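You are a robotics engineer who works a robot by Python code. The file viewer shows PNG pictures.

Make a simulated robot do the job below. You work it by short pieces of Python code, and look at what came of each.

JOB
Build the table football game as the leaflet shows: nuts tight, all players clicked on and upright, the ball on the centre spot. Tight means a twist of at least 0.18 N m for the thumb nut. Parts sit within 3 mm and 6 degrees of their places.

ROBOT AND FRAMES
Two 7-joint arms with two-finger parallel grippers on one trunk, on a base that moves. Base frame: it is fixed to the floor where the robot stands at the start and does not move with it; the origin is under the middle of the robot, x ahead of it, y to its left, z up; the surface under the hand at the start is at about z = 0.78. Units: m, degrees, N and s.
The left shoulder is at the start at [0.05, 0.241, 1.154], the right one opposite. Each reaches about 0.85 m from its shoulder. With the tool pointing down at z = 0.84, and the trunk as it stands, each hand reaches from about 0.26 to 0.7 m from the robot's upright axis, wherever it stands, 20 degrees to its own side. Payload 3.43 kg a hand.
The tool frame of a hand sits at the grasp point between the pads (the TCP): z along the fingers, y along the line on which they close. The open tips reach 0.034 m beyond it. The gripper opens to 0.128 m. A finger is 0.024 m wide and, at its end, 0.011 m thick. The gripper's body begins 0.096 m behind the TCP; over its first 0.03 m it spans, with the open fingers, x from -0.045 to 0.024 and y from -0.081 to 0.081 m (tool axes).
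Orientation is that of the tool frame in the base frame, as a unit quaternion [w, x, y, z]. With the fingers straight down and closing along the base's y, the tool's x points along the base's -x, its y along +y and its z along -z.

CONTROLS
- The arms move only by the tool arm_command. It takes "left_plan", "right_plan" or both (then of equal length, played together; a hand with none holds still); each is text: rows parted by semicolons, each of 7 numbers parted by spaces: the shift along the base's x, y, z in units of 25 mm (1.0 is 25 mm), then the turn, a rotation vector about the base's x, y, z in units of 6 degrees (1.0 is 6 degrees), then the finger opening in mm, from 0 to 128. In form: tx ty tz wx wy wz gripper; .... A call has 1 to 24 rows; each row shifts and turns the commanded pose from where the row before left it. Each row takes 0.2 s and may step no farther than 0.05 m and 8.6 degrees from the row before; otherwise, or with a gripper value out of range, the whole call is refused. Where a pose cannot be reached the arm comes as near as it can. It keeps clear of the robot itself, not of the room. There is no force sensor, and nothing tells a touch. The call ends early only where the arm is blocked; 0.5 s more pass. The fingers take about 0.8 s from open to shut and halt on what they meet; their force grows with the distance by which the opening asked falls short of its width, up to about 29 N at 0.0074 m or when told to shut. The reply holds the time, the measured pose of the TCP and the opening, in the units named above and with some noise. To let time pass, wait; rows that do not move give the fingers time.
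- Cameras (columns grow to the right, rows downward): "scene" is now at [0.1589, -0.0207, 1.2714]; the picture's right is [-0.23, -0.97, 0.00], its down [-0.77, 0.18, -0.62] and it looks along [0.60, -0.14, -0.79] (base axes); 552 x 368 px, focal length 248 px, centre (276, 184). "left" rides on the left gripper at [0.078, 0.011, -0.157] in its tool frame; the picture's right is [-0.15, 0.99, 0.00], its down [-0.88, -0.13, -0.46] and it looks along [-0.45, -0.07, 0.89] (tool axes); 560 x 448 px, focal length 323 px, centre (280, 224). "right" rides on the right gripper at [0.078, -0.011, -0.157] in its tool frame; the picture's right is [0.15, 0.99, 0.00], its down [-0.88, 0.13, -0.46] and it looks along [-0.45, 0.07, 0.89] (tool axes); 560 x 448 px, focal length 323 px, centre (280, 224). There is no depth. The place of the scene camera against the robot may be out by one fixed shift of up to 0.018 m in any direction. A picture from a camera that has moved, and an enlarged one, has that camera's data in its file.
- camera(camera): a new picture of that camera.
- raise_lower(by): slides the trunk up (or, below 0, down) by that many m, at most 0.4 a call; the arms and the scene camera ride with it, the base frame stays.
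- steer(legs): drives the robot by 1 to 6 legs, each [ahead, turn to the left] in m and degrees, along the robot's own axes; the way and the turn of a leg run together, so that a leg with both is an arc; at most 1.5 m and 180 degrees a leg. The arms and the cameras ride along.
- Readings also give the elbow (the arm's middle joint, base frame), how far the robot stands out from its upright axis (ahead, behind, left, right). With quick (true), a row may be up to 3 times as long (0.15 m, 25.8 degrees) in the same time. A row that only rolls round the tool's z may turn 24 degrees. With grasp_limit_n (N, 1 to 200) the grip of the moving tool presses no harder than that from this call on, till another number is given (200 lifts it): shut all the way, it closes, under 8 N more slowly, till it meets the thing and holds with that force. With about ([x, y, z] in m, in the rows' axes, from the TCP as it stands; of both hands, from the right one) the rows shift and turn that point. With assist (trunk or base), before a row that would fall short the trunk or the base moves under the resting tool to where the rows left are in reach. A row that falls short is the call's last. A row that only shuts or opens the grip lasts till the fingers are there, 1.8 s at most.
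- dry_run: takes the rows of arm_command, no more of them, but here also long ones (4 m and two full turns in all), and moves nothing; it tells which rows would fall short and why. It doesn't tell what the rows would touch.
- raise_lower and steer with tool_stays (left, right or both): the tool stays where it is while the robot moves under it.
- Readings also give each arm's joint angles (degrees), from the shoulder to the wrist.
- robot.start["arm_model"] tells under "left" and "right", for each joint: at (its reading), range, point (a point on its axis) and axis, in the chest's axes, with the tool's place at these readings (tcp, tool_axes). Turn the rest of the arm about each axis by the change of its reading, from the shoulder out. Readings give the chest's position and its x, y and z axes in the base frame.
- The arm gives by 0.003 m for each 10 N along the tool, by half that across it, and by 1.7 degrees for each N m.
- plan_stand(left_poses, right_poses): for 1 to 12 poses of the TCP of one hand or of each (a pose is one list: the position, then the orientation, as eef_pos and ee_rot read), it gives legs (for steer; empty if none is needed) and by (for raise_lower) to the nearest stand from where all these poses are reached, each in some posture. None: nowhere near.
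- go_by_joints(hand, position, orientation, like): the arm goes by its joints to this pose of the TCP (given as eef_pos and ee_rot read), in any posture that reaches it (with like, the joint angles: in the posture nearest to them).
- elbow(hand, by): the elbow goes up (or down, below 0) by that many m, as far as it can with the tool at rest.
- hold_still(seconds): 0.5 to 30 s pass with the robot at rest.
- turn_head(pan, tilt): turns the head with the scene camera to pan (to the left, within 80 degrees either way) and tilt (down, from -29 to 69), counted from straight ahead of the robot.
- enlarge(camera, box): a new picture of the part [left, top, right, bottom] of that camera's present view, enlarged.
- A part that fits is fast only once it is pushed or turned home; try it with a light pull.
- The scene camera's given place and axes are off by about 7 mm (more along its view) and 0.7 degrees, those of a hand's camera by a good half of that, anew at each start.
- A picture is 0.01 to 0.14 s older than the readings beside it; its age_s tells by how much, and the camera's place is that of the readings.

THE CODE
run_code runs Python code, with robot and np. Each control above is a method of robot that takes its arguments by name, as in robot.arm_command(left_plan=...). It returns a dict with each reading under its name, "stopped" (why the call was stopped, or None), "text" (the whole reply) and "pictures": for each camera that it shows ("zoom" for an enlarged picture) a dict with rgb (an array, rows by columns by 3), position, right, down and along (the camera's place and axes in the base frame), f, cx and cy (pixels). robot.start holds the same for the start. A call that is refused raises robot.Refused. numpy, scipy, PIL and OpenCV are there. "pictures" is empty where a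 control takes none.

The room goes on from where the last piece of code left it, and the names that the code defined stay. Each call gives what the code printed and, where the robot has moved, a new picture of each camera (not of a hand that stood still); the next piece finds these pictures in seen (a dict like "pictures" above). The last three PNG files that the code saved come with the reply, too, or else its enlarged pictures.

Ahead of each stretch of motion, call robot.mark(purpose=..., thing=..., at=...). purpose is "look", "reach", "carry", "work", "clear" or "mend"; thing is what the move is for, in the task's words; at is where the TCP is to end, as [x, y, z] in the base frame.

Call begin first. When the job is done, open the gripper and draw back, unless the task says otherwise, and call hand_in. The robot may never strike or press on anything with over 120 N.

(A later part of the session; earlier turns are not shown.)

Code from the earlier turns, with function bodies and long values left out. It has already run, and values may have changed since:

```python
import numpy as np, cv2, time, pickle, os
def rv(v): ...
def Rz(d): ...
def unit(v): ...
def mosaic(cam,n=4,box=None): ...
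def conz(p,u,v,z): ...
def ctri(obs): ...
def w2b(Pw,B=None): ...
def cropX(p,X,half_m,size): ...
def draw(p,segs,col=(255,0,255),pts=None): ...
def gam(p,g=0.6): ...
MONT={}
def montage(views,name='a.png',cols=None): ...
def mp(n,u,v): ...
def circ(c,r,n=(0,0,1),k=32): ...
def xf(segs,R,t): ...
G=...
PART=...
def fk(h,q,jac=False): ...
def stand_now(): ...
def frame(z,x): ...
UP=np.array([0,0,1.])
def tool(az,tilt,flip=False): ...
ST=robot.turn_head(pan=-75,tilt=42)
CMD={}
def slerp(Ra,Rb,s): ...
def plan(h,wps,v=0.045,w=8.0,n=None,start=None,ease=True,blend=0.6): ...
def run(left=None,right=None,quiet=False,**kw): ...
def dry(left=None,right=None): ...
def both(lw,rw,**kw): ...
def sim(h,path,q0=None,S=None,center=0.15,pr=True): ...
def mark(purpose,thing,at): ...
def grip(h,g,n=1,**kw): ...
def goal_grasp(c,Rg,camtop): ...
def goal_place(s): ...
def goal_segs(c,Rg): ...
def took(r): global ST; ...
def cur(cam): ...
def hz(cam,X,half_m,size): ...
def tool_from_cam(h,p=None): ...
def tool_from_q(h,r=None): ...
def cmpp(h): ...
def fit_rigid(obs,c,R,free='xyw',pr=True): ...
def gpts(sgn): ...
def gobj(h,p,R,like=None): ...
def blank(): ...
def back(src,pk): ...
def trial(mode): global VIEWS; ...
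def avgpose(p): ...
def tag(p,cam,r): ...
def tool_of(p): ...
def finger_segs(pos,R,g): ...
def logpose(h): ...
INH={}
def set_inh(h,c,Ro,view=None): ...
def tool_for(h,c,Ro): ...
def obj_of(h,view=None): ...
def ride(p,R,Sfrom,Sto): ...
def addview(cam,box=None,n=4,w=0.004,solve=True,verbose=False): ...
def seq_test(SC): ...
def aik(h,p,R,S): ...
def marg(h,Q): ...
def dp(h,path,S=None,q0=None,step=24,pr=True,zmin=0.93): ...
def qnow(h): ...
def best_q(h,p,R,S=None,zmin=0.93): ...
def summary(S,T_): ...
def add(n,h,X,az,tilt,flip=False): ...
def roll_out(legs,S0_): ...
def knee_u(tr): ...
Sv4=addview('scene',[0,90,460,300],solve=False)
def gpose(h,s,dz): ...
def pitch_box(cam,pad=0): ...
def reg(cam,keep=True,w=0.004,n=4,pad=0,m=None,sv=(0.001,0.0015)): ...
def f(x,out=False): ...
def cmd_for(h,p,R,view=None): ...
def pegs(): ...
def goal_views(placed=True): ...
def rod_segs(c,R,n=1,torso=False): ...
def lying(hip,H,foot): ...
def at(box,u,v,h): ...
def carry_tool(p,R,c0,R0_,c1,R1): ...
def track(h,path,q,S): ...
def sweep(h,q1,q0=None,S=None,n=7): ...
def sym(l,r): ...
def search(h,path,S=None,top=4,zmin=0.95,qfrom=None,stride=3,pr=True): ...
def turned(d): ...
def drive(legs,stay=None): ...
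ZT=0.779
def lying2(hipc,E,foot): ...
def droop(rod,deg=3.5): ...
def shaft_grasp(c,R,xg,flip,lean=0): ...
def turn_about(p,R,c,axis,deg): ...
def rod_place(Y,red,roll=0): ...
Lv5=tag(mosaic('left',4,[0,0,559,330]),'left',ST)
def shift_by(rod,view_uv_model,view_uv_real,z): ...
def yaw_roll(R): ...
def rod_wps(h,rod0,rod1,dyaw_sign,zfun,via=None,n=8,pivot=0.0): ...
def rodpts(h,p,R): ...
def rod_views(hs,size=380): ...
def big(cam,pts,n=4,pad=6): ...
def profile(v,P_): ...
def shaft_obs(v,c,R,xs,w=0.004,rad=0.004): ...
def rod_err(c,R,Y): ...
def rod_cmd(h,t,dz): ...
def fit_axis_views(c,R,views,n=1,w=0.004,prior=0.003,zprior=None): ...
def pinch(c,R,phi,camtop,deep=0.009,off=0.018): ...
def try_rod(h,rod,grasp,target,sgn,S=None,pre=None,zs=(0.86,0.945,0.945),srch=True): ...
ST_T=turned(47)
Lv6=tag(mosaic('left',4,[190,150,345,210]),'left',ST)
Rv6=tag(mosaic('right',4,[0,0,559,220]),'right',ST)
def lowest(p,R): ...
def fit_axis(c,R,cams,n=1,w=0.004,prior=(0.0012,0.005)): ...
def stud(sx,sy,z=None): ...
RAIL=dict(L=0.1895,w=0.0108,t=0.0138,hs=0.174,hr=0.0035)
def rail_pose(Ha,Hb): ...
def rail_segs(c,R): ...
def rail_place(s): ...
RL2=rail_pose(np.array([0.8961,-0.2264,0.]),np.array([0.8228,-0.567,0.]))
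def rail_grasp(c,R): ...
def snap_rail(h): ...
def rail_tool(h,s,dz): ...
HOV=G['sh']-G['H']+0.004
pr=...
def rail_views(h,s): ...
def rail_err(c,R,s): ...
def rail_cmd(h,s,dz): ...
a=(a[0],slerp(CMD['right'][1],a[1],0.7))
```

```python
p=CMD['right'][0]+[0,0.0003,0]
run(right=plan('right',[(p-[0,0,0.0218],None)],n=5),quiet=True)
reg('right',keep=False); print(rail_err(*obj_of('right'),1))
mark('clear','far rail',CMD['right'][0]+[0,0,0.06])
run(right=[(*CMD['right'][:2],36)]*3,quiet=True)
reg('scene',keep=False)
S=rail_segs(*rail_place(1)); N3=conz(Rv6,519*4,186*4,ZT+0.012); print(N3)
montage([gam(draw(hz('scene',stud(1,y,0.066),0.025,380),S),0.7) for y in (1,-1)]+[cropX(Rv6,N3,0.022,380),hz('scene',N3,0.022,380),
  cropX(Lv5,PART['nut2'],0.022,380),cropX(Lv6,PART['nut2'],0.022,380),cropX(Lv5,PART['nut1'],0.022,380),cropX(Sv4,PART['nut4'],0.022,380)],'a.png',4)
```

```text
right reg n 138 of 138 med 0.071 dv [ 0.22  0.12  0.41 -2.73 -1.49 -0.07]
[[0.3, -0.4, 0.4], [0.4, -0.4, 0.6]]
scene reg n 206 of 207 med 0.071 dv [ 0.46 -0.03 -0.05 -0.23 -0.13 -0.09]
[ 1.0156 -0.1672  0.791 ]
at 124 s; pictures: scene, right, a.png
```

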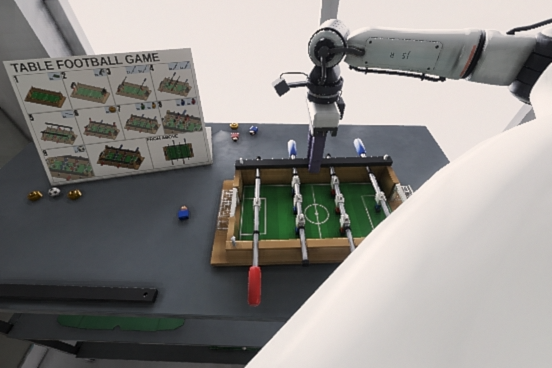

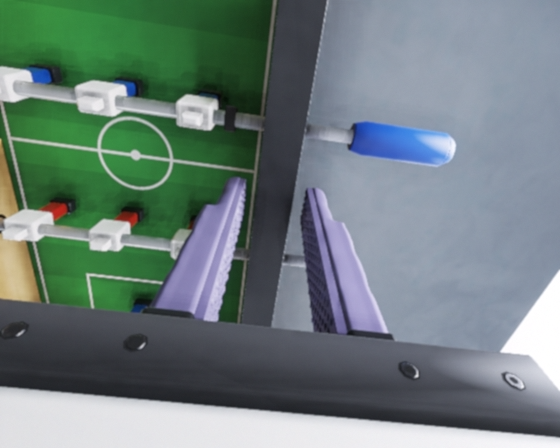

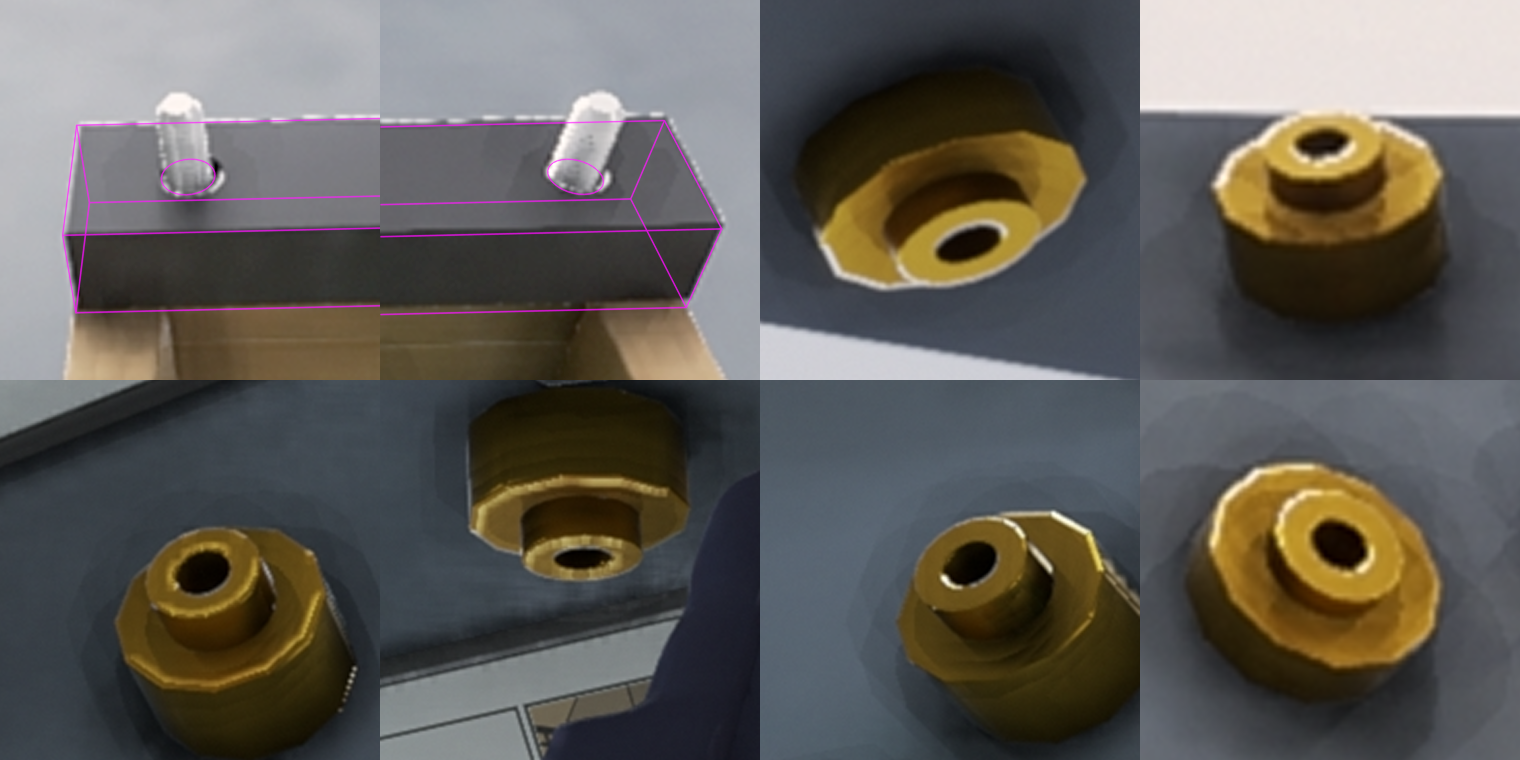

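```python
MA=MONT['a']
NUT=dict(R=0.013,hb=0.012,H=0.018,rb=0.0068,rh=0.003)
# nut frame: origin in the middle of the flat face, z toward the boss, x at a flat's normal
def nut_segs(c,R):
    t=np.radians(15+30*np.arange(13)); ring=np.c_[np.cos(t),np.sin(t),0*t]*NUT['R']
    return xf([ring,ring+[0,0,NUT['hb']],circ([0,0,NUT['hb']],NUT['rb']),circ([0,0,NUT['H']],NUT['rb']),circ([0,0,NUT['H']],NUT['rh'])],R,c)
X,e=ctri([mp(MA,968,243),mp(MA,1323,143)]); print('nut3 top',X,e,conz(*mp(MA,968,243),ZT+0.018),conz(*mp(MA,1323,143),ZT+0.018))
X2,e=ctri([mp(MA,205,572),mp(MA,584,558)]); print('nut2 top',X2,e,conz(*mp(MA,205,572),ZT+0.018))
def nut_yaw(c,picks):
    a=[np.degrees(np.arctan2(*(conz(*p,c[2]+NUT['hb'])-c)[1::-1])) for p in picks]; r=[round(float(np.linalg.norm((conz(*p,c[2]+NUT['hb'])-c)[:2]))*1000,1) for p in picks]
    y=np.degrees(np.angle(np.mean(np.exp(1j*np.radians((np.array(a)-15)*12)))))/12; print('  yaw',round(y,1),np.round((np.array(a)-15-y+15)%30-15),r); return y
NP={}
c=conz(*mp(MA,968,243),ZT+0.018)-[0,0,0.018]; NP['n3']=(c,Rz(nut_yaw(c,[mp(MA,*x) for x in ((1085,180),(1072,143),(1022,131),(838,272),(815,233),(883,287))])))
c=conz(*mp(MA,205,572),ZT+0.018)-[0,0,0.018]; NP['n2']=(c,Rz(nut_yaw(c,[mp(MA,*x) for x in ((326,597),(313,552),(300,643),(255,677),(202,690),(117,627))])))
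c=conz(*mp(MA,970,565),ZT+0.018)-[0,0,0.018]; NP['n1']=(c,Rz(nut_yaw(c,[mp(MA,*x) for x in ((1056,513),(1093,533),(1103,575),(1090,620),(898,625))])))
c=conz(*mp(MA,1341,544),ZT+0.018)-[0,0,0.018]; NP['n4']=(c,Rz(nut_yaw(c,[mp(MA,*x) for x in ((1260,470),(1222,497),(1210,545),(1440,590),(1418,640),(1340,665))])))
print(NP)
S=sum([nut_segs(*v) for v in NP.values()],[])
montage([draw(x,S) for x in [cropX(Rv6,N3,0.022,380),hz('scene',N3,0.022,380),cropX(Lv6,PART['nut2'],0.022,380),cropX(Sv4,PART['nut4'],0.022,380)]],'a.png',4)
S_=stand_now(); Rc=Rz(S_[2]); oc=np.array([S_[0],S_[1],0]); Hc=oc+Rc@[0.40,0,1.03]; ey=Rc[:,1]
RLh=frame(-ey,UP); RRh=frame(ey,UP)
for gap in (0.02,0.003):
    PL=both([(Hc+ey*0.12,RLh,40),(Hc+ey*(0.034+gap),RLh,40)],[(CMD['right'][0]+[0,0,0.1],None),(Hc-ey*0.034,RRh,13),(Hc-ey*0.034,RRh,13)])
    print(gap); sim('left',PL['left']); sim('right',PL['right']); dry(**PL)
```

```text
nut3 top [ 1.0174 -0.1669  0.7974] [0.32, 1.02] [ 1.0182 -0.1662  0.797 ] [ 1.0161 -0.1672  0.797 ]
nut2 top [0.785  0.2554 0.7953] [0.73, 0.51] [0.7817 0.2549 0.797 ]
  yaw 7.4 [-4. -2. -2.  7. -2.  6.] [13.6, 13.2, 12.2, 13.1, 13.3, 13.9]
  yaw -4.8 [ 5. 10. -1. -6. -9.  1.] [12.3, 13.0, 11.1, 11.1, 11.5, 13.4]
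  yaw 7.6 [ 1.  3.  1. -1. -5.] [13.7, 13.3, 12.2, 12.1, 13.3]
  yaw 6.8 [ 1. -1.  0. -0. -5.  5.] [13.1, 13.1, 12.9, 13.1, 12.4, 12.3]
{'n3': (array([ 1.0182, -0.1662,  0.779 ]), array([[ 0.9917, -0.1285,  0.    ],
       [ 0.1285,  0.9917,  0.    ],
       [ 0.    ,  0.    ,  1.    ]])), 'n2': (array([0.7817, 0.2549, 0.779 ]), array([[ 0.9965,  0.0836,  0.    ],
       [-0.0836,  0.9965, -0.    ],
       [-0.    ,  0.    ,  1.    ]])), 'n1': (array([0.7954, 0.3529, 0.779 ]), array([[ 0.9912, -0.1321,  0.    ],
       [ 0.1321,  0.9912,  0.    ],
       [ 0.    ,  0.    ,  1.    ]])), 'n4': (array([ 0.3832, -0.5663,  0.779 ]), array([[ 0.9929, -0.1192,  0.    ],
       [ 0.1192,  0.9929,  0.    ],
       [ 0.    ,  0.    ,  1.    ]]))}
0.02
sim left n=25 end=[109, 50, -145, 129, 78, 40, 170] margin=2@7 err=198.2 jump=17 elbz=1.15
sim right n=25 end=[49, 57, -63, 113, -23, 39, -90] margin=14@3 err=0.0 jump=6 elbz=1.04
DRY left hand would fall short: row 12, 13, 14, 15, 16, 17, 18, 19, 20, 21, 22, 23, 24 (row 12: joint 3, 7 at its end (1 is at the shoulder); short by 0.014 m and 7.0 degrees; another posture of the arm reaches the last pose; with assist the robot looks for a place from which the rows are in reach)
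0.003
sim left n=26 end=[110, 46, -145, 128, 80, 41, 170] margin=2@7 err=197.2 jump=16 elbz=1.15
sim right n=26 end=[49, 57, -63, 113, -23, 39, -90] margin=14@4 err=0.0 jump=6 elbz=1.04
DRY left hand would fall short: row 12, 13, 14, 15, 16, 17, 18, 19, 20, 21, 22, 23, 24 (row 12: joint 3, 7 at its end (1 is at the shoulder); short by 0.008 m and 4.0 degrees; another posture of the arm reaches the last pose; with assist the robot looks for a place from which the rows are in reach)
at 124 s; pictures: scene, a.png
```

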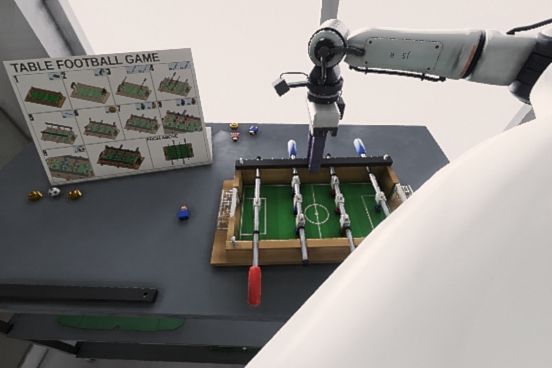

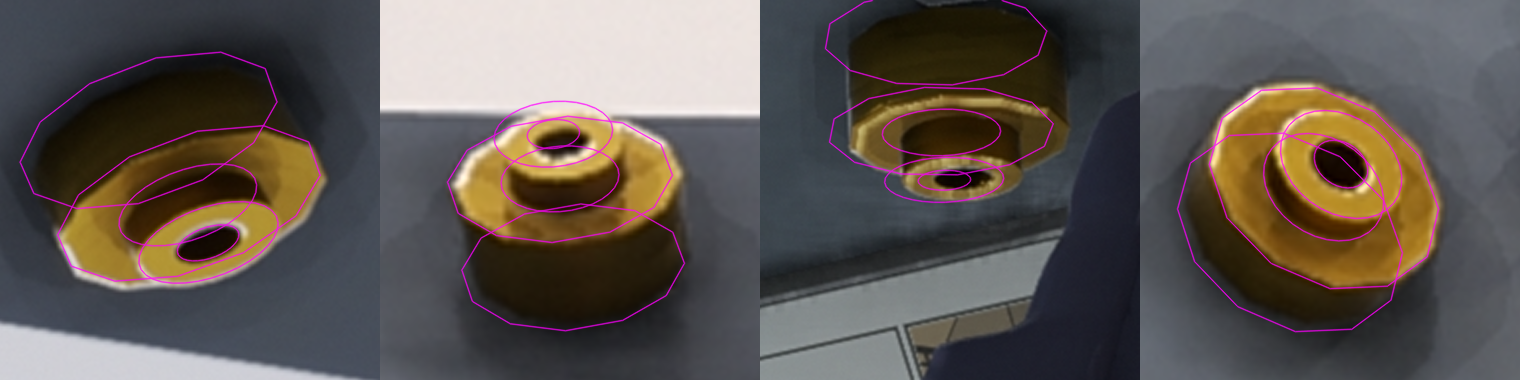

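```python
NUT.update(hb=0.0113,H=0.0165,rb=0.0066)
Hc=oc+Rc@[0.42,0.0,1.03]
best=None
for roll in range(0,360,45):
    RLh=frame(-ey,UP)@Rz(roll); pl=plan('left',[(Hc+ey*0.12,RLh,40),(Hc+ey*0.037,RLh,40)]); m,qs,ez,j=track('left',pl,qnow('left'),S_)
    print(roll,round(m),np.round(qs[-1]) if qs else None)
    if best is None or m>best[0]: best=(m,RLh)
RLh=best[1]
for gap in (0.02,0.003,-0.01):
    PL=both([(Hc+ey*0.12,RLh,40),(Hc+ey*(0.034+gap),RLh,26)],[(CMD['right'][0]+[0,0,0.1],None),(Hc-ey*0.034,RRh,13),(Hc-ey*0.034,RRh,13)])
    print(gap); dry(**PL)
blank()
```

```text
0 -50 [  99.   58. -106.   80.  -43.  114.  175.]
45 -50 [  95.   63. -105.   84.  -26.   97.  177.]
90 13 [  80.   57. -100.  108.    9.   40.  154.]
135 15 [  79.   57. -100.  108.    8.   40.  110.]
180 17 [  81.   57. -102.  108.   10.   40.   63.]
225 17 [  85.   56. -106.  108.   14.   40.   15.]
270 18 [  92.   55. -115.  108.   22.   42.  -36.]
315 -50 [ 133.  103. -143.  127.  -40.   38.    1.]
0.02
DRY every row is in reach
0.003
DRY every row is in reach
-0.01
DRY every row is in reach
at 124 s; pictures: scene, z.png
```

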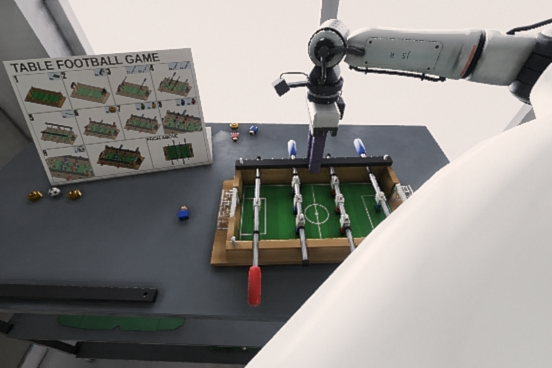

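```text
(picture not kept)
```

```python
NP['n3']=(np.array([1.0183,-0.1668,ZT]),NP['n3'][1])
def nut_grasp(c,az,camtop,tilt=45,h=0.0018):
    R=tool(az,tilt,camtop); low=R[:,0]*(-np.sign(R[2,0]))*0.012
    return c+[0,0,h]-low-0.034*R[:,2],R
gN=nut_grasp(NP['n3'][0],37.4,True); print(lowest(*gN))
pr=plan('right',[(CMD['right'][0]+[0.0,0,0.05],None),(gN[0]-0.04*gN[1][:,2]+[0,0,0.03],gN[1],44)]); q=sim('right',pr+plan('right',[gN],start=pr[-1]))
S_N=turned(0)
def HO(S_,x=0.42,y=0.0,z=1.02): return np.array([S_[0],S_[1],0])+Rz(S_[2])@[x,y,z]
def give_pose(h,S_,inh,psi,**kw):
    """nut at the hand-over point, flat face toward the other hand; psi turns about the nut's axis (0: the giver's fingers point forward)"""
    sg=1 if h=='right' else -1; Rc=Rz(S_[2]); zn=-sg*Rc[:,1]; t,Rr=inh
    a=unit(Rr[2,:]*[1,1,0]); Rn0=frame(zn,Rc[:,0])@frame([0,0,1],a).T; Rn=rv(Rc[:,1]*np.radians(psi))@Rn0
    c=HO(S_,**kw); R=Rn@Rr.T; return (c-R@t,R),(c,Rn)
def recv_pose(nut,Rg,k,depth=0.0085):
    c,Rn=nut; z=Rn[:,2]; x=Rg[:,1]*k; R=frame(z,x); return c+z*(depth-0.034),R
inh=(gN[1].T@(NP['n3'][0]-gN[0]),gN[1].T@Rz(37.4))
for psi in (-30,0,30,60,90):
    g,nut=give_pose('right',ST_T,inh,psi); path=plan('right',[(gN[0]+[-0.03,-0.04,0.12],gN[1]),g],start=(*gN,0)); m,qs,ez,j=track('right',path,q,stand_now())
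    print(psi,'tool z',np.round(Rz(ST_T[2]).T@g[1][:,2],2),'x',np.round(Rz(ST_T[2]).T@g[1][:,0],2),len(path),round(m),round(j),np.round(qs[-1]) if qs else None)
```

```text
0.0017999999999999128
sim right n=13 end=[65, 38, -66, 33, -93, 34, -19] margin=24@1 err=0.1 jump=11 elbz=1.05
-30 tool z [0.61 0.71 0.35] x [ 0.61 -0.71  0.35] 16 25 18 [-11.  22. -23. 126. -55.  17. -36.]
0 tool z [ 0.71  0.71 -0.  ] x [ 0.71 -0.71  0.  ] 16 -50 0 [  17.   60.  -40.  139. -167.   24.  126.]
30 tool z [ 0.61  0.71 -0.35] x [ 0.61 -0.71 -0.35] 16 7 17 [  49.   55.  -59.  145. -148.   49.  156.]
60 tool z [ 0.35  0.71 -0.61] x [ 0.35 -0.71 -0.61] 18 16 14 [  71.   52.  -64.  132. -104.   55.  156.]
90 tool z [-0.    0.71 -0.71] x [ 0.   -0.71 -0.71] 20 18 12 [ 75.  44. -62. 111. -74.  69. 154.]
at 124 s; pictures: none, as the robot has not moved
```

```python
dry(right=pr)
mark('reach','far thumb nut',gN[0])
run(right=pr)
Rv8=tag(mosaic('right',4,[150,100,420,300]),'right',ST)
S=nut_segs(*NP['n3']); c=NP['n3'][0]+[0,0,0.008]
montage([draw(hz('right',c,0.025,450),S),draw(hz('scene',c,0.04,450),S+finger_segs(*gN,0.044))],'a.png',2)
```

```text
DRY every row is in reach
l p=[0.1306 0.3394 0.9608] err=[-1.4 -1.3  0.8] rot=[-0.1   0.05  0.23] g=45.0 q=[109, 98, -99, 121, -87, 100, 114] elb=[-0.16  0.26  1.15]
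r p=[ 0.9841 -0.193   0.8721] err=[0.6 0.4 0.5] rot=[ 0.19  0.16 -0.19] g=44.1 q=[67, 51, -70, 55, -101, 38, -1] elb=[ 0.6  -0.46  1.08]
t 126.9 stand [ 0.1326 -0.2065 34.41    1.1539] stopped None
at 127 s; pictures: scene, right, a.png
```

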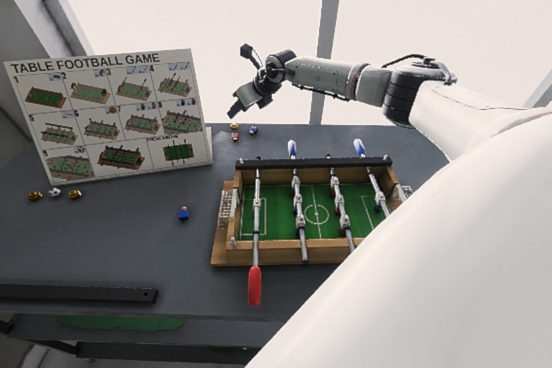

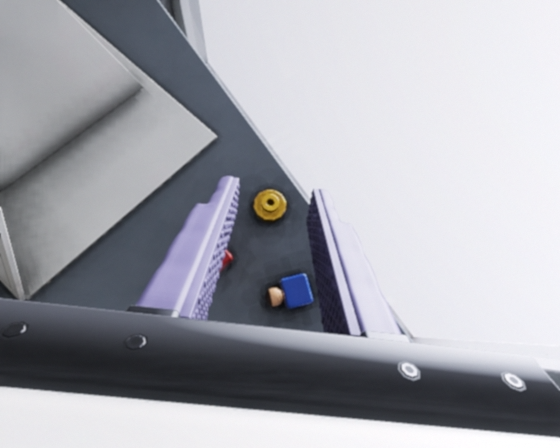

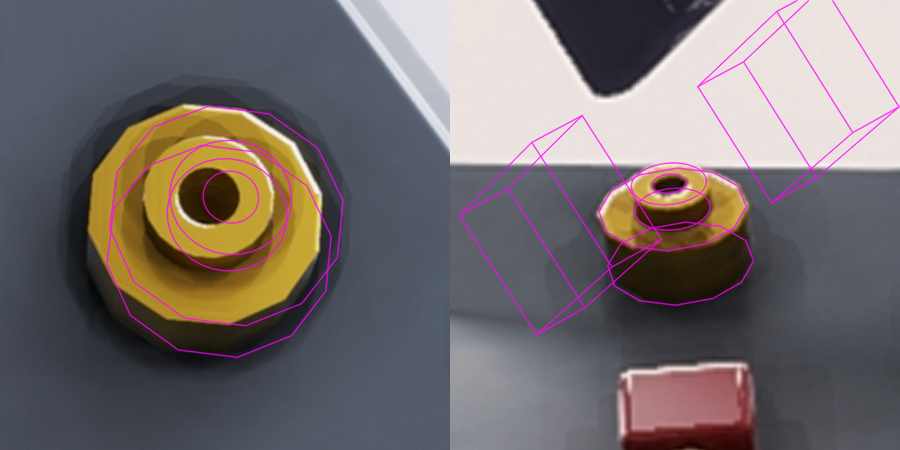

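```python
c=conz(*mp('a',208,197),ZT+NUT['H'])-[0,0,NUT['H']]; print(c-NP['n3'][0]); NP['n3']=(c,NP['n3'][1])
gN=nut_grasp(c,37.4,True); a=cmd_for('right',*gN)
run(right=plan('right',[(a[0]-0.008*gN[1][:,2]+[0,0,0.012],a[1],40),(*a,40)],n=5,blend=0.1),quiet=True)
S=nut_segs(*NP['n3']); c=NP['n3'][0]+[0,0,0.008]; logpose('right')
v0=[draw(hz('right',c,0.03,400),S),draw(hz('scene',c,0.035,400),S+finger_segs(*gN,0.040))]
montage(v0,'a.png',2)
```

```text
[-0.0018  0.0017  0.    ]
right tool-cmd [ 0.3  2.3 -1.4] [ 0.41  0.22 -0.25] cam-read [ 0.1  1.1 -1.1]
at 128 s; pictures: scene, right, a.png
```

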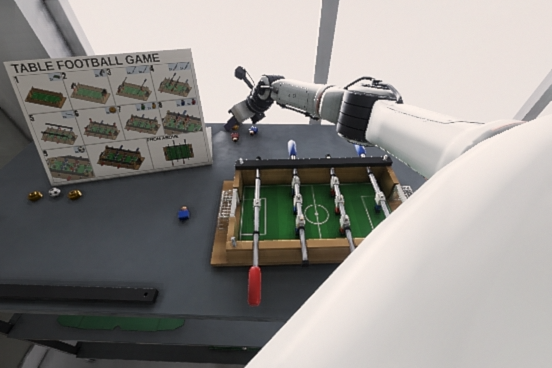

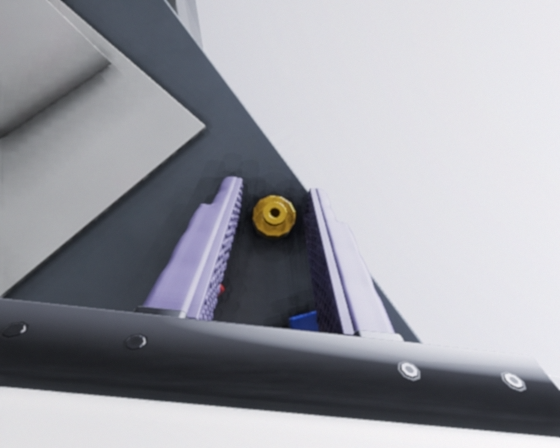

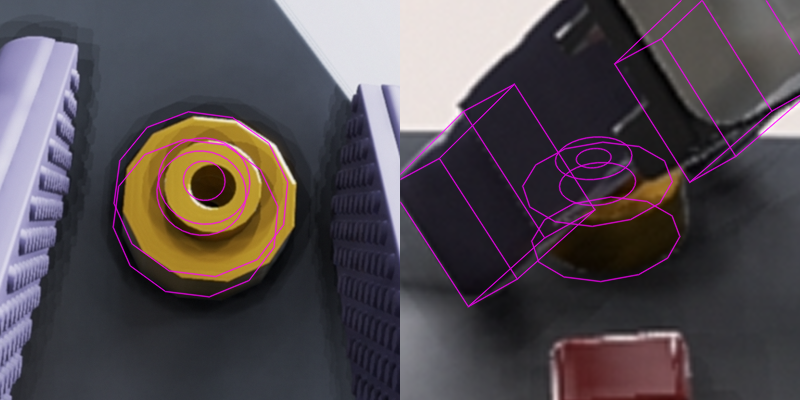

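```python
c=conz(*mp('a',213,186),ZT+NUT['H'])-[0,0,NUT['H']]; NP['n3']=(c,NP['n3'][1])
gN=nut_grasp(c,37.4,True,h=0.0015); a=cmd_for('right',*gN); print((a[0]-CMD['right'][0])*1000)
run(right=[(a[0],CMD['right'][1],36),(a[0],CMD['right'][1],0),(a[0],CMD['right'][1],0),(a[0],CMD['right'][1],0)],grasp_limit_n=200)
S=nut_segs(*NP['n3']); c=NP['n3'][0]+[0,0,0.008]
montage([draw(hz('right',c,0.03,400),S)],'a.png',2)
```

```text
[-0.878  -2.1802  0.812 ]
l p=[0.1305 0.3395 0.9608] err=[-1.5 -1.2  0.8] rot=[-0.1   0.05  0.23] g=45.0 q=[109, 98, -99, 121, -87, 100, 114] elb=[-0.16  0.26  1.15]
r p=[ 1.0052 -0.1761  0.814 ] err=[ 1.   2.2 -0.5] rot=[-0.15  0.27 -0.31] g=24.3 q=[65, 38, -67, 32, -93, 34, -19] elb=[ 0.6  -0.39  1.05]
t 129.6 stand [ 0.1326 -0.2064 34.4147  1.1539] stopped None
at 130 s; pictures: scene, right, a.png
```

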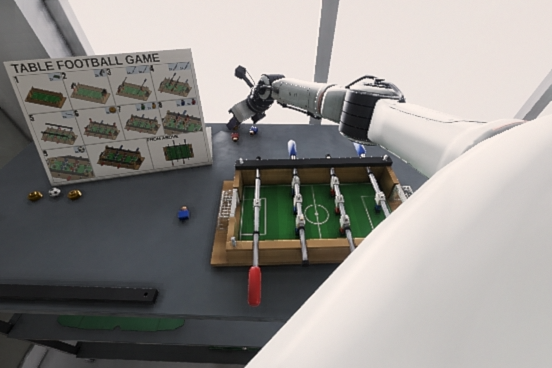

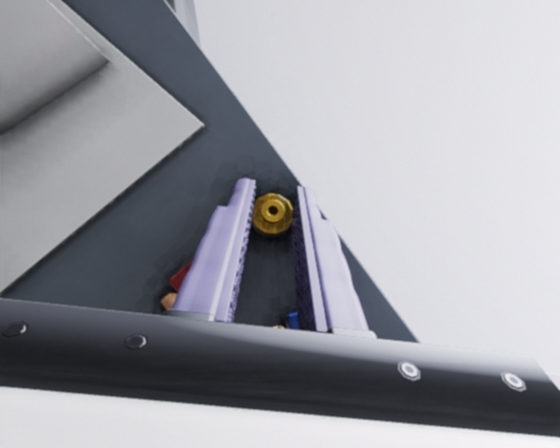

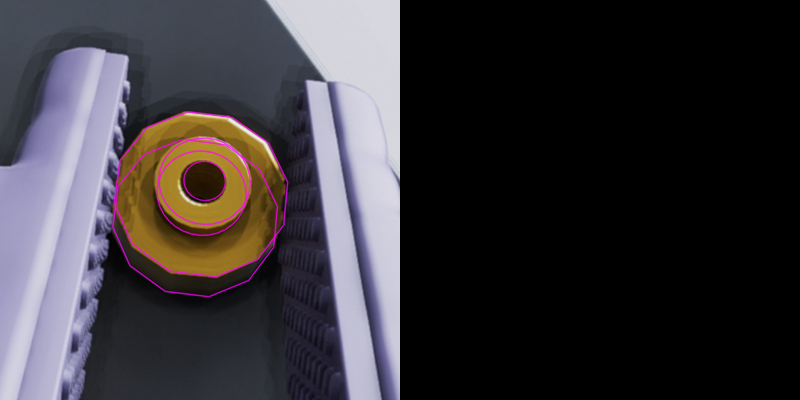

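```python
set_inh('right',NP['n3'][0],Rz(37.4)); inhR=INH['right']; print(inhR)
p0,R0_=CMD['right'][:2]
RL1=rail_pose(conz(Lv5,103*4,316*4,ZT+RAIL['t']),np.array([0.4911,0.0291,0.])); print(RL1[0],conz(Lv5,103*4,316*4,ZT+RAIL['t']))
gL=rail_grasp(*RL1); INH['left']=(gL[1].T@(RL1[0]-gL[0]),gL[1].T@RL1[1])
pl0=ride(*CMD['left'][:2],stand_now(),S_N); 
plr=plan('left',[gL,(gL[0]+[0,0,0.1],None),rail_tool('left',-1,0.04),rail_tool('left',-1,0),rail_tool('left',-1,0.06)],start=(*pl0,40)); qL=sim('left',plr,S=S_N)
res=[]
for psi in (-60,-45,-30,-15,30,45,60,75,90):
    g,nut=give_pose('right',stand_now(),inhR,psi,y=-0.28,x=0.44); path=plan('right',[(p0+[-0.03,-0.03,0.10],R0_),g]); m,qs,ez,j=track('right',path,qnow('right'),stand_now())
    if m<0: continue
    g1=ride(*g,stand_now(),S_N); g2,nut=give_pose('right',S_N,inhR,psi,x=0.44); m2,qs2,ez2,j2=track('right',plan('right',[g2],start=(*g1,0)),qs[-1],S_N)
    print('psi',psi,len(path),round(m),round(j),'|',round(m2),round(j2),np.round(qs2[-1]) if qs2 else None,np.round(fk('right',qs2[-1])[2][3],2) if qs2 else None)
    for k in (1,-1):
        r=recv_pose(nut,g2[1],k); pa=plan('left',[(r[0]-0.1*r[1][:,2],r[1]),r],start=plr[-1]); m3,qs3,ez3,j3=track('left',pa,qL,S_N)
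        print('     k',k,'cam',np.round(Rz(S_N[2]).T@r[1][:,0],1),len(pa),round(m3),round(j3),np.round(qs3[-1]) if qs3 else None)
```

```text
(array([-0.0135,  0.0003,  0.0355]), array([[ 0.7101, -0.0002,  0.7041],
       [-0.0031, -1.    ,  0.0028],
       [ 0.7041, -0.0042, -0.7101]]))
[0.5273 0.1989 0.7928] [0.5635 0.3687 0.7928]
sim left n=21 end=[128, -2, -125, 98, -49, 57, 168] margin=2@13 err=0.1 jump=22 elbz=1.14
psi -60 17 36 17 | 40 6 [   8.   28.  -37.  101.   -3.   44. -102.] [ 0.1  -0.38 -0.27]
     k 1 cam [ 0.9 -0.  -0.5] 17 5 22 [ 64.  53. -81. 103.  -9.  41.  18.]
     k -1 cam [-0.9  0.   0.5] 21 -5 6 [  91.   50. -116.  103.   24.   43.  172.]
psi -45 16 42 17 | 39 6 [   6.   35.  -41.  113.   13.   29. -106.] [ 0.09 -0.41 -0.26]
     k 1 cam [ 0.7  0.  -0.7] 16 5 20 [ 66.  53. -83. 103.  -7.  41.  31.]
     k -1 cam [-0.7 -0.   0.7] 22 -50 0 [ 104.   40. -124.   84.   -2.   72.  178.]
psi -30 16 42 18 | 28 9 [   8.   42.  -45.  123.   50.   16. -129.] [ 0.1  -0.44 -0.24]
     k 1 cam [ 0.5  0.  -0.9] 16 5 17 [ 67.  53. -85. 103.  -4.  40.  45.]
     k -1 cam [-0.5 -0.   0.9] 23 -50 0 [ 107.   28. -126.   78.   -8.   78.  179.]
psi -15 15 39 21 | 2 19 [  29.   54.  -67.  132.  113.   26. -170.] [ 0.15 -0.48 -0.17]
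     k 1 cam [ 0.3 -0.  -1. ] 15 5 15 [ 69.  53. -88. 103.  -2.  40.  58.]
     k -1 cam [-0.3  0.   1. ] 25 -50 0 [ 108.   19. -127.   74.  -12.   83.  178.]
psi 30 16 32 12 | 10 49 [  37.   47.  -43.  141. -141.   53.  141.] [ 0.19 -0.46 -0.17]
     k 1 cam [-0.5 -0.  -0.9] 15 5 9 [ 75.  53. -95. 103.   5.  41.  97.]
     k -1 cam [0.5 0.  0.9] 24 -50 0 [ 146.    2. -135.  125.  -85.   28.  179.]
psi 45 16 36 12 | 15 18 [  64.   54.  -63.  136. -122.   49.  155.] [ 0.23 -0.48 -0.08]
     k 1 cam [-0.7  0.  -0.7] 16 5 8 [ 78.  53. -98. 103.   8.  41. 110.]
     k -1 cam [ 0.7 -0.   0.7] 23 -50 0 [ 145.    5. -136.  125.  -85.   26.  178.]
psi 60 17 42 12 | 19 11 [  77.   53.  -70.  128. -101.   51.  153.] [ 0.25 -0.48 -0.04]
     k 1 cam [-0.9 -0.  -0.5] 17 5 7 [  80.   53. -101.  103.   11.   41.  123.]
     k -1 cam [0.9 0.  0.5] 21 -50 0 [ 144.    9. -138.  126.  -88.   22.  177.]
psi 75 18 34 12 | 22 8 [ 81.  50. -71. 118. -83.  57. 150.] [ 0.26 -0.46 -0.03]
     k 1 cam [-1.   0.  -0.3] 17 5 7 [  82.   52. -105.  103.   14.   41.  135.]
     k -1 cam [ 1.  -0.   0.3] 20 -50 0 [ 142.   13. -138.  126.  -86.   21.  174.]
psi 90 19 21 12 | 23 6 [ 82.  45. -70. 107. -70.  65. 149.] [ 0.28 -0.45 -0.03]
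     k 1 cam [-1. -0. -0.] 18 5 7 [  85.   52. -108.  103.   17.   42.  148.]
     k -1 cam [1. 0. 0.] 19 -6 16 [ 101.   45. -131.  103. -142.  -48.  131.]
at 130 s; pictures: none, as the robot has not moved
```

```python
def rail_grasp(c,R,side=1): return c+[0,0,-RAIL['t']+0.003+0.034],frame(-UP,R[:,1]*side)
gL=rail_grasp(*RL1,-1); INH['left']=(gL[1].T@(RL1[0]-gL[0]),gL[1].T@RL1[1])
for sgn in (1,-1):
    plr=plan('left',[(pl0[0]*0.5+gL[0]*0.5+[0,0,0.03],Rz(sgn*90)@pl0[1]),(gL[0]+[0,0,0.04],gL[1]),gL,(gL[0]+[0,0,0.1],None),rail_tool('left',-1,0.04),rail_tool('left',-1,0),rail_tool('left',-1,0.06)],start=(*pl0,40)); q=sim('left',plr,S=S_N)
    if sgn==1: qL,plr1=q,plr
def stud_tool(sx,sy,az,dz=0.01): return stud(sx,sy)+[0,0,NUT['H']-0.0085+0.034+dz],tool(az,0)
for psi in (-45,60,90,110):
    g2,nut=give_pose('right',S_N,inhR,psi,x=0.44)
    for k in (1,-1):
        r=recv_pose(nut,g2[1],k); pa=plan('left',[(r[0]-0.1*r[1][:,2],r[1]),r],start=plr1[-1]); m3,qs3,ez3,j3=track('left',pa,qL,S_N)
        print(psi,'k',k,'cam',np.round(Rz(S_N[2]).T@r[1][:,0],1),len(pa),round(m3),round(j3),np.round(qs3[-1]) if qs3 else None)
        if m3>0:
            D=rv(unit(np.cross(r[1][:,2],-UP))*np.pi/2); pb=plan('left',[(r[0]-0.05*r[1][:,2],r[1]),(stud_tool(1,1,0)[0],D@r[1])],start=pa[-1]); m4,qs4,_,j4=track('left',pb,qs3[-1],S_N); print('       to stud',len(pb),round(m4),np.round(qs4[-1]) if qs4 else None)
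```

```text
sim left n=41 end=[-64, 145, 70, 120, 108, -59, 170] margin=2@7 err=170.5 jump=98 elbz=1.14
sim left n=41 end=[101, 9, -96, 98, -80, 84, 2] margin=12@30 err=0.3 jump=10 elbz=1.14
-45 k 1 cam [ 0.7  0.  -0.7] 22 -50 0 None
-45 k -1 cam [-0.7 -0.   0.7] 16 -50 0 None
60 k 1 cam [-0.9 -0.  -0.5] 21 -50 0 None
60 k -1 cam [0.9 0.  0.5] 17 -50 0 None
90 k 1 cam [-1. -0. -0.] 19 -50 0 None
90 k -1 cam [1. 0. 0.] 18 -50 0 None
110 k 1 cam [-0.9 -0.   0.3] 18 -50 0 None
110 k -1 cam [ 0.9  0.  -0.3] 20 -50 0 None
at 130 s; pictures: none, as the robot has not moved
```

```python
qL,plr1=q,plr
for psi in (-45,60,90,110):
    g2,nut=give_pose('right',S_N,inhR,psi,x=0.44)
    for k in (1,-1):
        r=recv_pose(nut,g2[1],k); pa=plan('left',[(r[0]-0.1*r[1][:,2],r[1]),r],start=plr1[-1]); m3,qs3,ez3,j3=track('left',pa,qL,S_N)
        print(psi,'k',k,'cam',np.round(Rz(S_N[2]).T@r[1][:,0],1),len(pa),round(m3),round(j3),np.round(qs3[-1]) if qs3 else None)
        if m3>0:
            D=rv(unit(np.cross(r[1][:,2],-UP))*np.pi/2); pb=plan('left',[(r[0]-0.05*r[1][:,2],r[1]),(stud_tool(1,1,0)[0],D@r[1])],start=pa[-1]); m4,qs4,_,j4=track('left',pb,qs3[-1],S_N); print('       to stud',len(pb),round(m4),np.round(qs4[-1]) if qs4 else None)
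```

```text
-45 k 1 cam [ 0.7  0.  -0.7] 22 30 7 [ 64.  53. -81. 103.  -8.  41.  33.]
       to stud 14 28 [ 106.   18. -119.   63.  -65.   77.   82.]
-45 k -1 cam [-0.7 -0.   0.7] 16 28 19 [  50.   50.  -62.  103.  -26.   44. -134.]
       to stud 14 28 [ 96.  22. -99.  63. -82.  87. -95.]
60 k 1 cam [-0.9 -0.  -0.5] 21 -50 0 [ 127.   56. -155.  125. -122.  -25.  -75.]
60 k -1 cam [0.9 0.  0.5] 17 33 7 [ 55.  51. -69. 103. -20.  42. -33.]
       to stud 14 31 [  99.   21. -105.   63.  -77.   84.   10.]
90 k 1 cam [-1. -0. -0.] 19 -50 0 [  50.   65.  -63.  106.  -20.   47. -177.]
90 k -1 cam [1. 0. 0.] 18 32 7 [ 58.  52. -73. 103. -16.  42.  -6.]
       to stud 14 34 [ 101.   20. -110.   63.  -73.   81.   39.]
110 k 1 cam [-0.9 -0.   0.3] 18 9 24 [  51.   50.  -63.  103.  -25.   43. -160.]
       to stud 14 11 [  96.   22. -100.   63.  -82.   86. -120.]
110 k -1 cam [ 0.9  0.  -0.3] 20 31 7 [ 61.  52. -76. 103. -13.  41.  11.]
       to stud 14 34 [ 103.   20. -113.   63.  -70.   79.   58.]
at 130 s; pictures: none, as the robot has not moved
```

```python
g,nut=give_pose('right',stand_now(),inhR,90,y=-0.28,x=0.44)
pr=plan('right',[(p0+[-0.03,-0.03,0.10],R0_),g])
a=ride(gL[0]+[0,0,0.12],gL[1],S_N,stand_now()); pl=plan('left',[((CMD['left'][0]+a[0])/2,Rz(-90)@CMD['left'][1]),(*a,40)])
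sim('left',pl); sim('right',pr); dry(left=pl,right=pr)
mark('carry','far thumb nut',g[0])
run(left=pl,right=pr,quiet=True)
mark('reach','near rail',gL[0])
drive([[0,-46.6]])
took(robot.turn_head(pan=0,tilt=52))
reg('scene',keep=False)
c,R=RL1; S=rail_segs(c,R)
montage([gam(draw(x,S),0.7) for x in [hz('left',c-R[:,1]*0.07,0.1,400),hz('scene',c-R[:,1]*0.16,0.035,400),hz('scene',c,0.07,400)]]+[hz('right',obj_of('right')[0],0.03,400)],'a.png',4)
```

```text
sim left n=24 end=[107, 102, -101, 119, -90, 97, -73] margin=15@0 err=0.1 jump=8 elbz=1.14
sim right n=19 end=[76, 74, -63, 90, -51, 89, 109] margin=21@14 err=0.1 jump=12 elbz=1.06
DRY every row is in reach
l p=[0.5274 0.1941 0.9365] err=[-0.4 -1.9  0.5] rot=[-0.02 -0.16  0.21] g=40.4 q=[100, 102, -93, 119, -88, 97, -72] elb=[0.26 0.33 1.13]
r p=[ 0.4975 -0.61    1.0358] err=[ 4.5 -0.3  0.4] rot=[0.09 0.28 0.04] g=24.3 q=[80, 73, -67, 88, -50, 90, 109] elb=[ 0.17 -0.76  1.14]
t 137.6 stand [  0.1314  -0.2052 -12.5506   1.1441] stopped None
[0.509, 0.28, 0.605, 0.59] u,v [ 0.172 -0.173  0.   ] delta -0.4
scene reg n 232 of 232 med 0.067 dv [-0.08 -0.09 -0.06  0.09  0.08 -0.07]
at 139 s; pictures: scene, right, left, a.png
```

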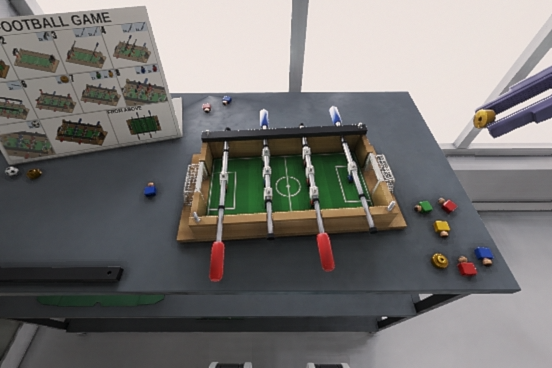

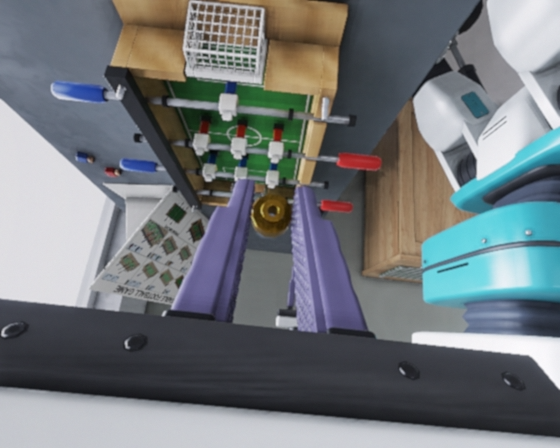

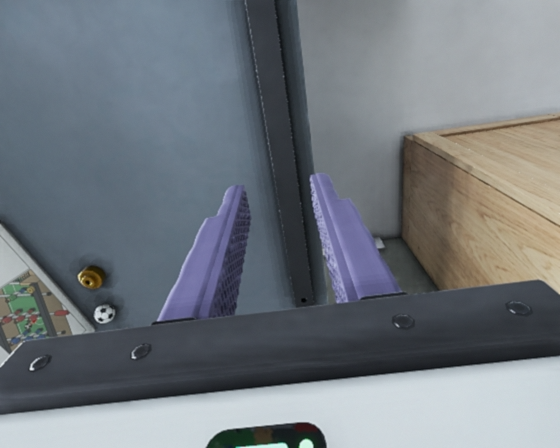

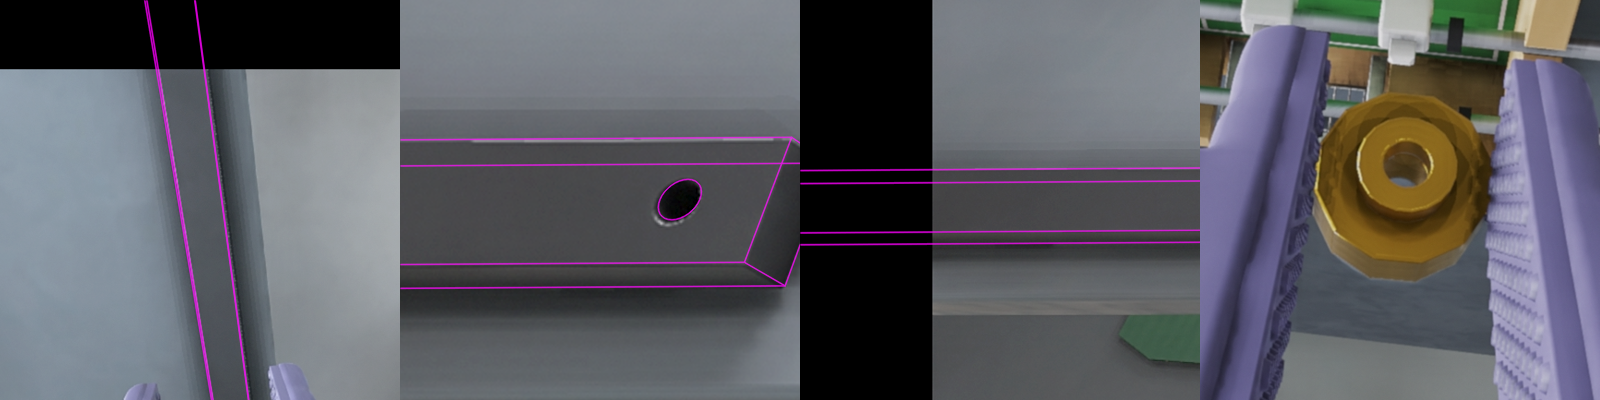

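```python
def resync():
    for h in CMD: p,R=tool_of(cur(h)); CMD[h]=[p,R,CMD[h][2]]
resync()
Lv7=tag(mosaic('left',4,[60,250,130,330]),'left',ST)
run(left=plan('left',[(gL[0]+[0,0,0.02],gL[1],38),(*gL,38)],v=0.035,blend=0.2),quiet=True)
grip('left',0); logpose('left')
montage([gam(draw(x,S),0.7) for x in [hz('left',c-R[:,1]*0.04,0.07,400),hz('scene',c-R[:,1]*0.16,0.035,400)]],'a.png',4)
```

```text
l p=[0.5263 0.1999 0.8166] err=[-1.   1.   0.6] rot=[-0.02 -0.16 -0.15] g=21.0 q=[86, 99, -106, 116, -98, 72, -72] elb=[0.27 0.33 1.15]
r p=[ 0.4973 -0.6105  1.0357] err=[ 0.8 -1.   0.4] rot=[ 0.08 -0.    0.06] g=24.3 q=[79, 74, -67, 88, -50, 89, 108] elb=[ 0.17 -0.76  1.14]
t 141.9 stand [  0.1331  -0.2058 -12.5742   1.1512] stopped None
left tool-cmd [-1.   1.5 -0. ] [-0.1  -0.16 -0.2 ] cam-read [-0.2  1.6 -1. ]
at 142 s; pictures: scene, left, a.png
```

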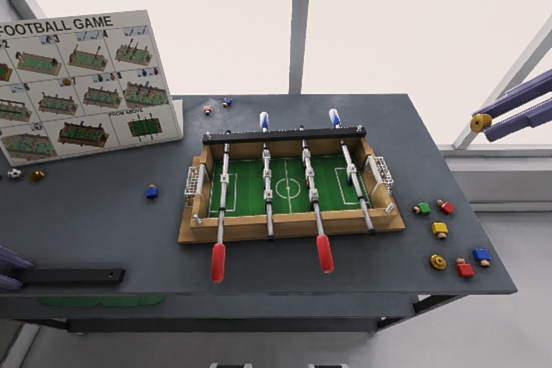

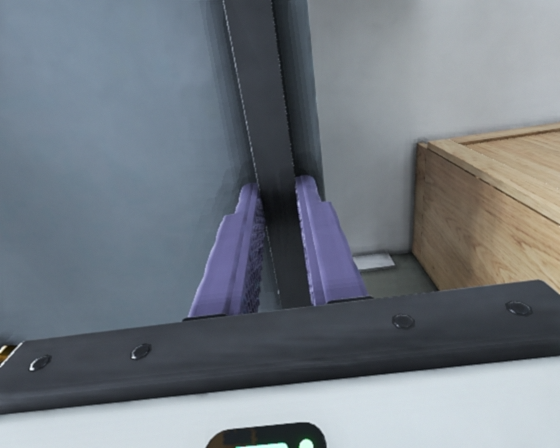

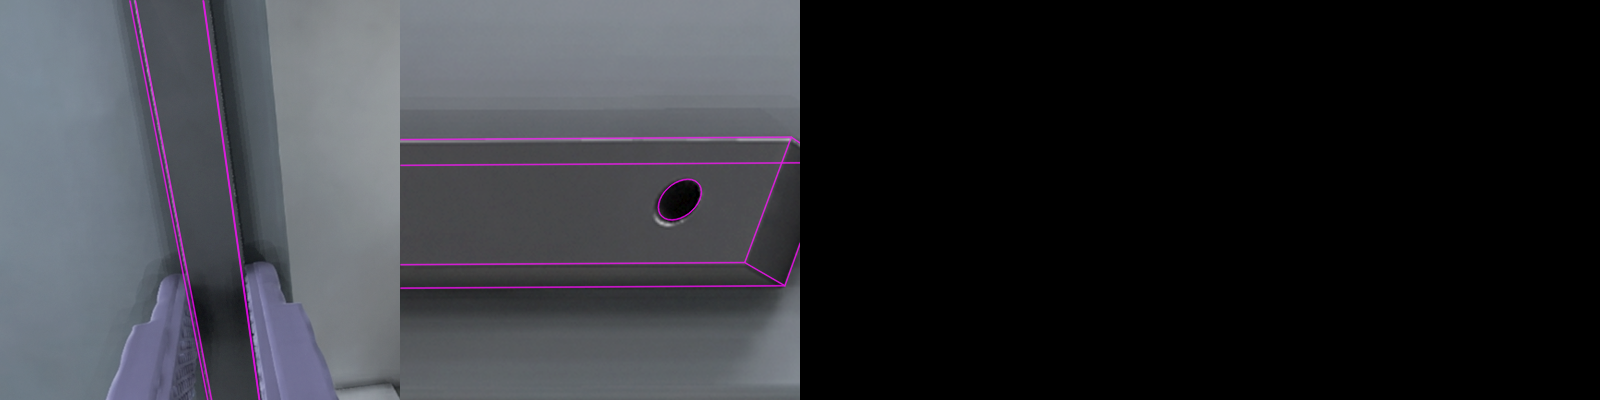

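```python
set_inh('left',*RL1); print(INH['left'][0]); snap_rail('left')
a=rail_tool('left',-1,HOV)
pl=plan('left',[(CMD['left'][0]+[0,-0.02,0.115],None),(a[0]+[0,0.02,0.016],a[1]),(a[0]+[0,0,0.010],a[1]),a],v=0.042,blend=0.4); sim('left',pl); dry(left=pl)
mark('carry','near rail',rail_tool('left',-1,0)[0])
run(left=pl)
reg('left',keep=False); reg('scene',keep=False); print(rail_err(*obj_of('left'),-1))
def rail_views(h,s,side=1):
    c,R=obj_of(h); S=rail_segs(c,R); B=[circ(stud(s,y,z),0.003) for y in (1,-1) for z in (0.0545,0.0803)]+[np.array([stud(s,y),stud(s,y,0.11)]) for y in (1,-1)]
    montage([gam(draw(draw(x,S),B,(0,255,255)),0.7) for x in [hz(h,c+R[:,1]*0.03*side,0.07,480),hz('scene',c+R[:,1]*0.172-[0,0,0.012],0.025,480),hz('scene',c-R[:,1]*0.172-[0,0,0.012],0.025,480)]],'a.png',3)
rail_views('left',-1,-1)
```

```text
[ 0.0012 -0.0013  0.0232]
sim left n=16 end=[93, 10, -93, 99, -87, 87, 3] margin=12@6 err=0.0 jump=9 elbz=1.15
DRY every row is in reach
l p=[ 0.502  -0.315   0.9179] err=[-0.3 -0.4  0.4] rot=[ 0.15  0.06 -0.12] g=21.0 q=[94, 10, -94, 99, -86, 86, 3] elb=[ 0.54 -0.02  1.17]
r p=[ 0.4974 -0.6104  1.0358] err=[ 0.9 -0.9  0.5] rot=[ 0.08 -0.    0.06] g=24.3 q=[79, 74, -68, 88, -50, 89, 108] elb=[ 0.17 -0.76  1.14]
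t 145.5 stand [  0.1318  -0.2063 -12.5686   1.1518] stopped None
left reg n 150 of 150 med 0.047 dv [-0.48  0.14  0.25 -2.51 -0.06 -0.51]
scene reg n 128 of 128 med 0.04 dv [-0.29 -0.67 -0.06  0.87 -0.15  0.49]
[[-0.3, 0.1, 29.6], [-1.5, 0.1, 30.0]]
at 146 s; pictures: scene, left, a.png
```

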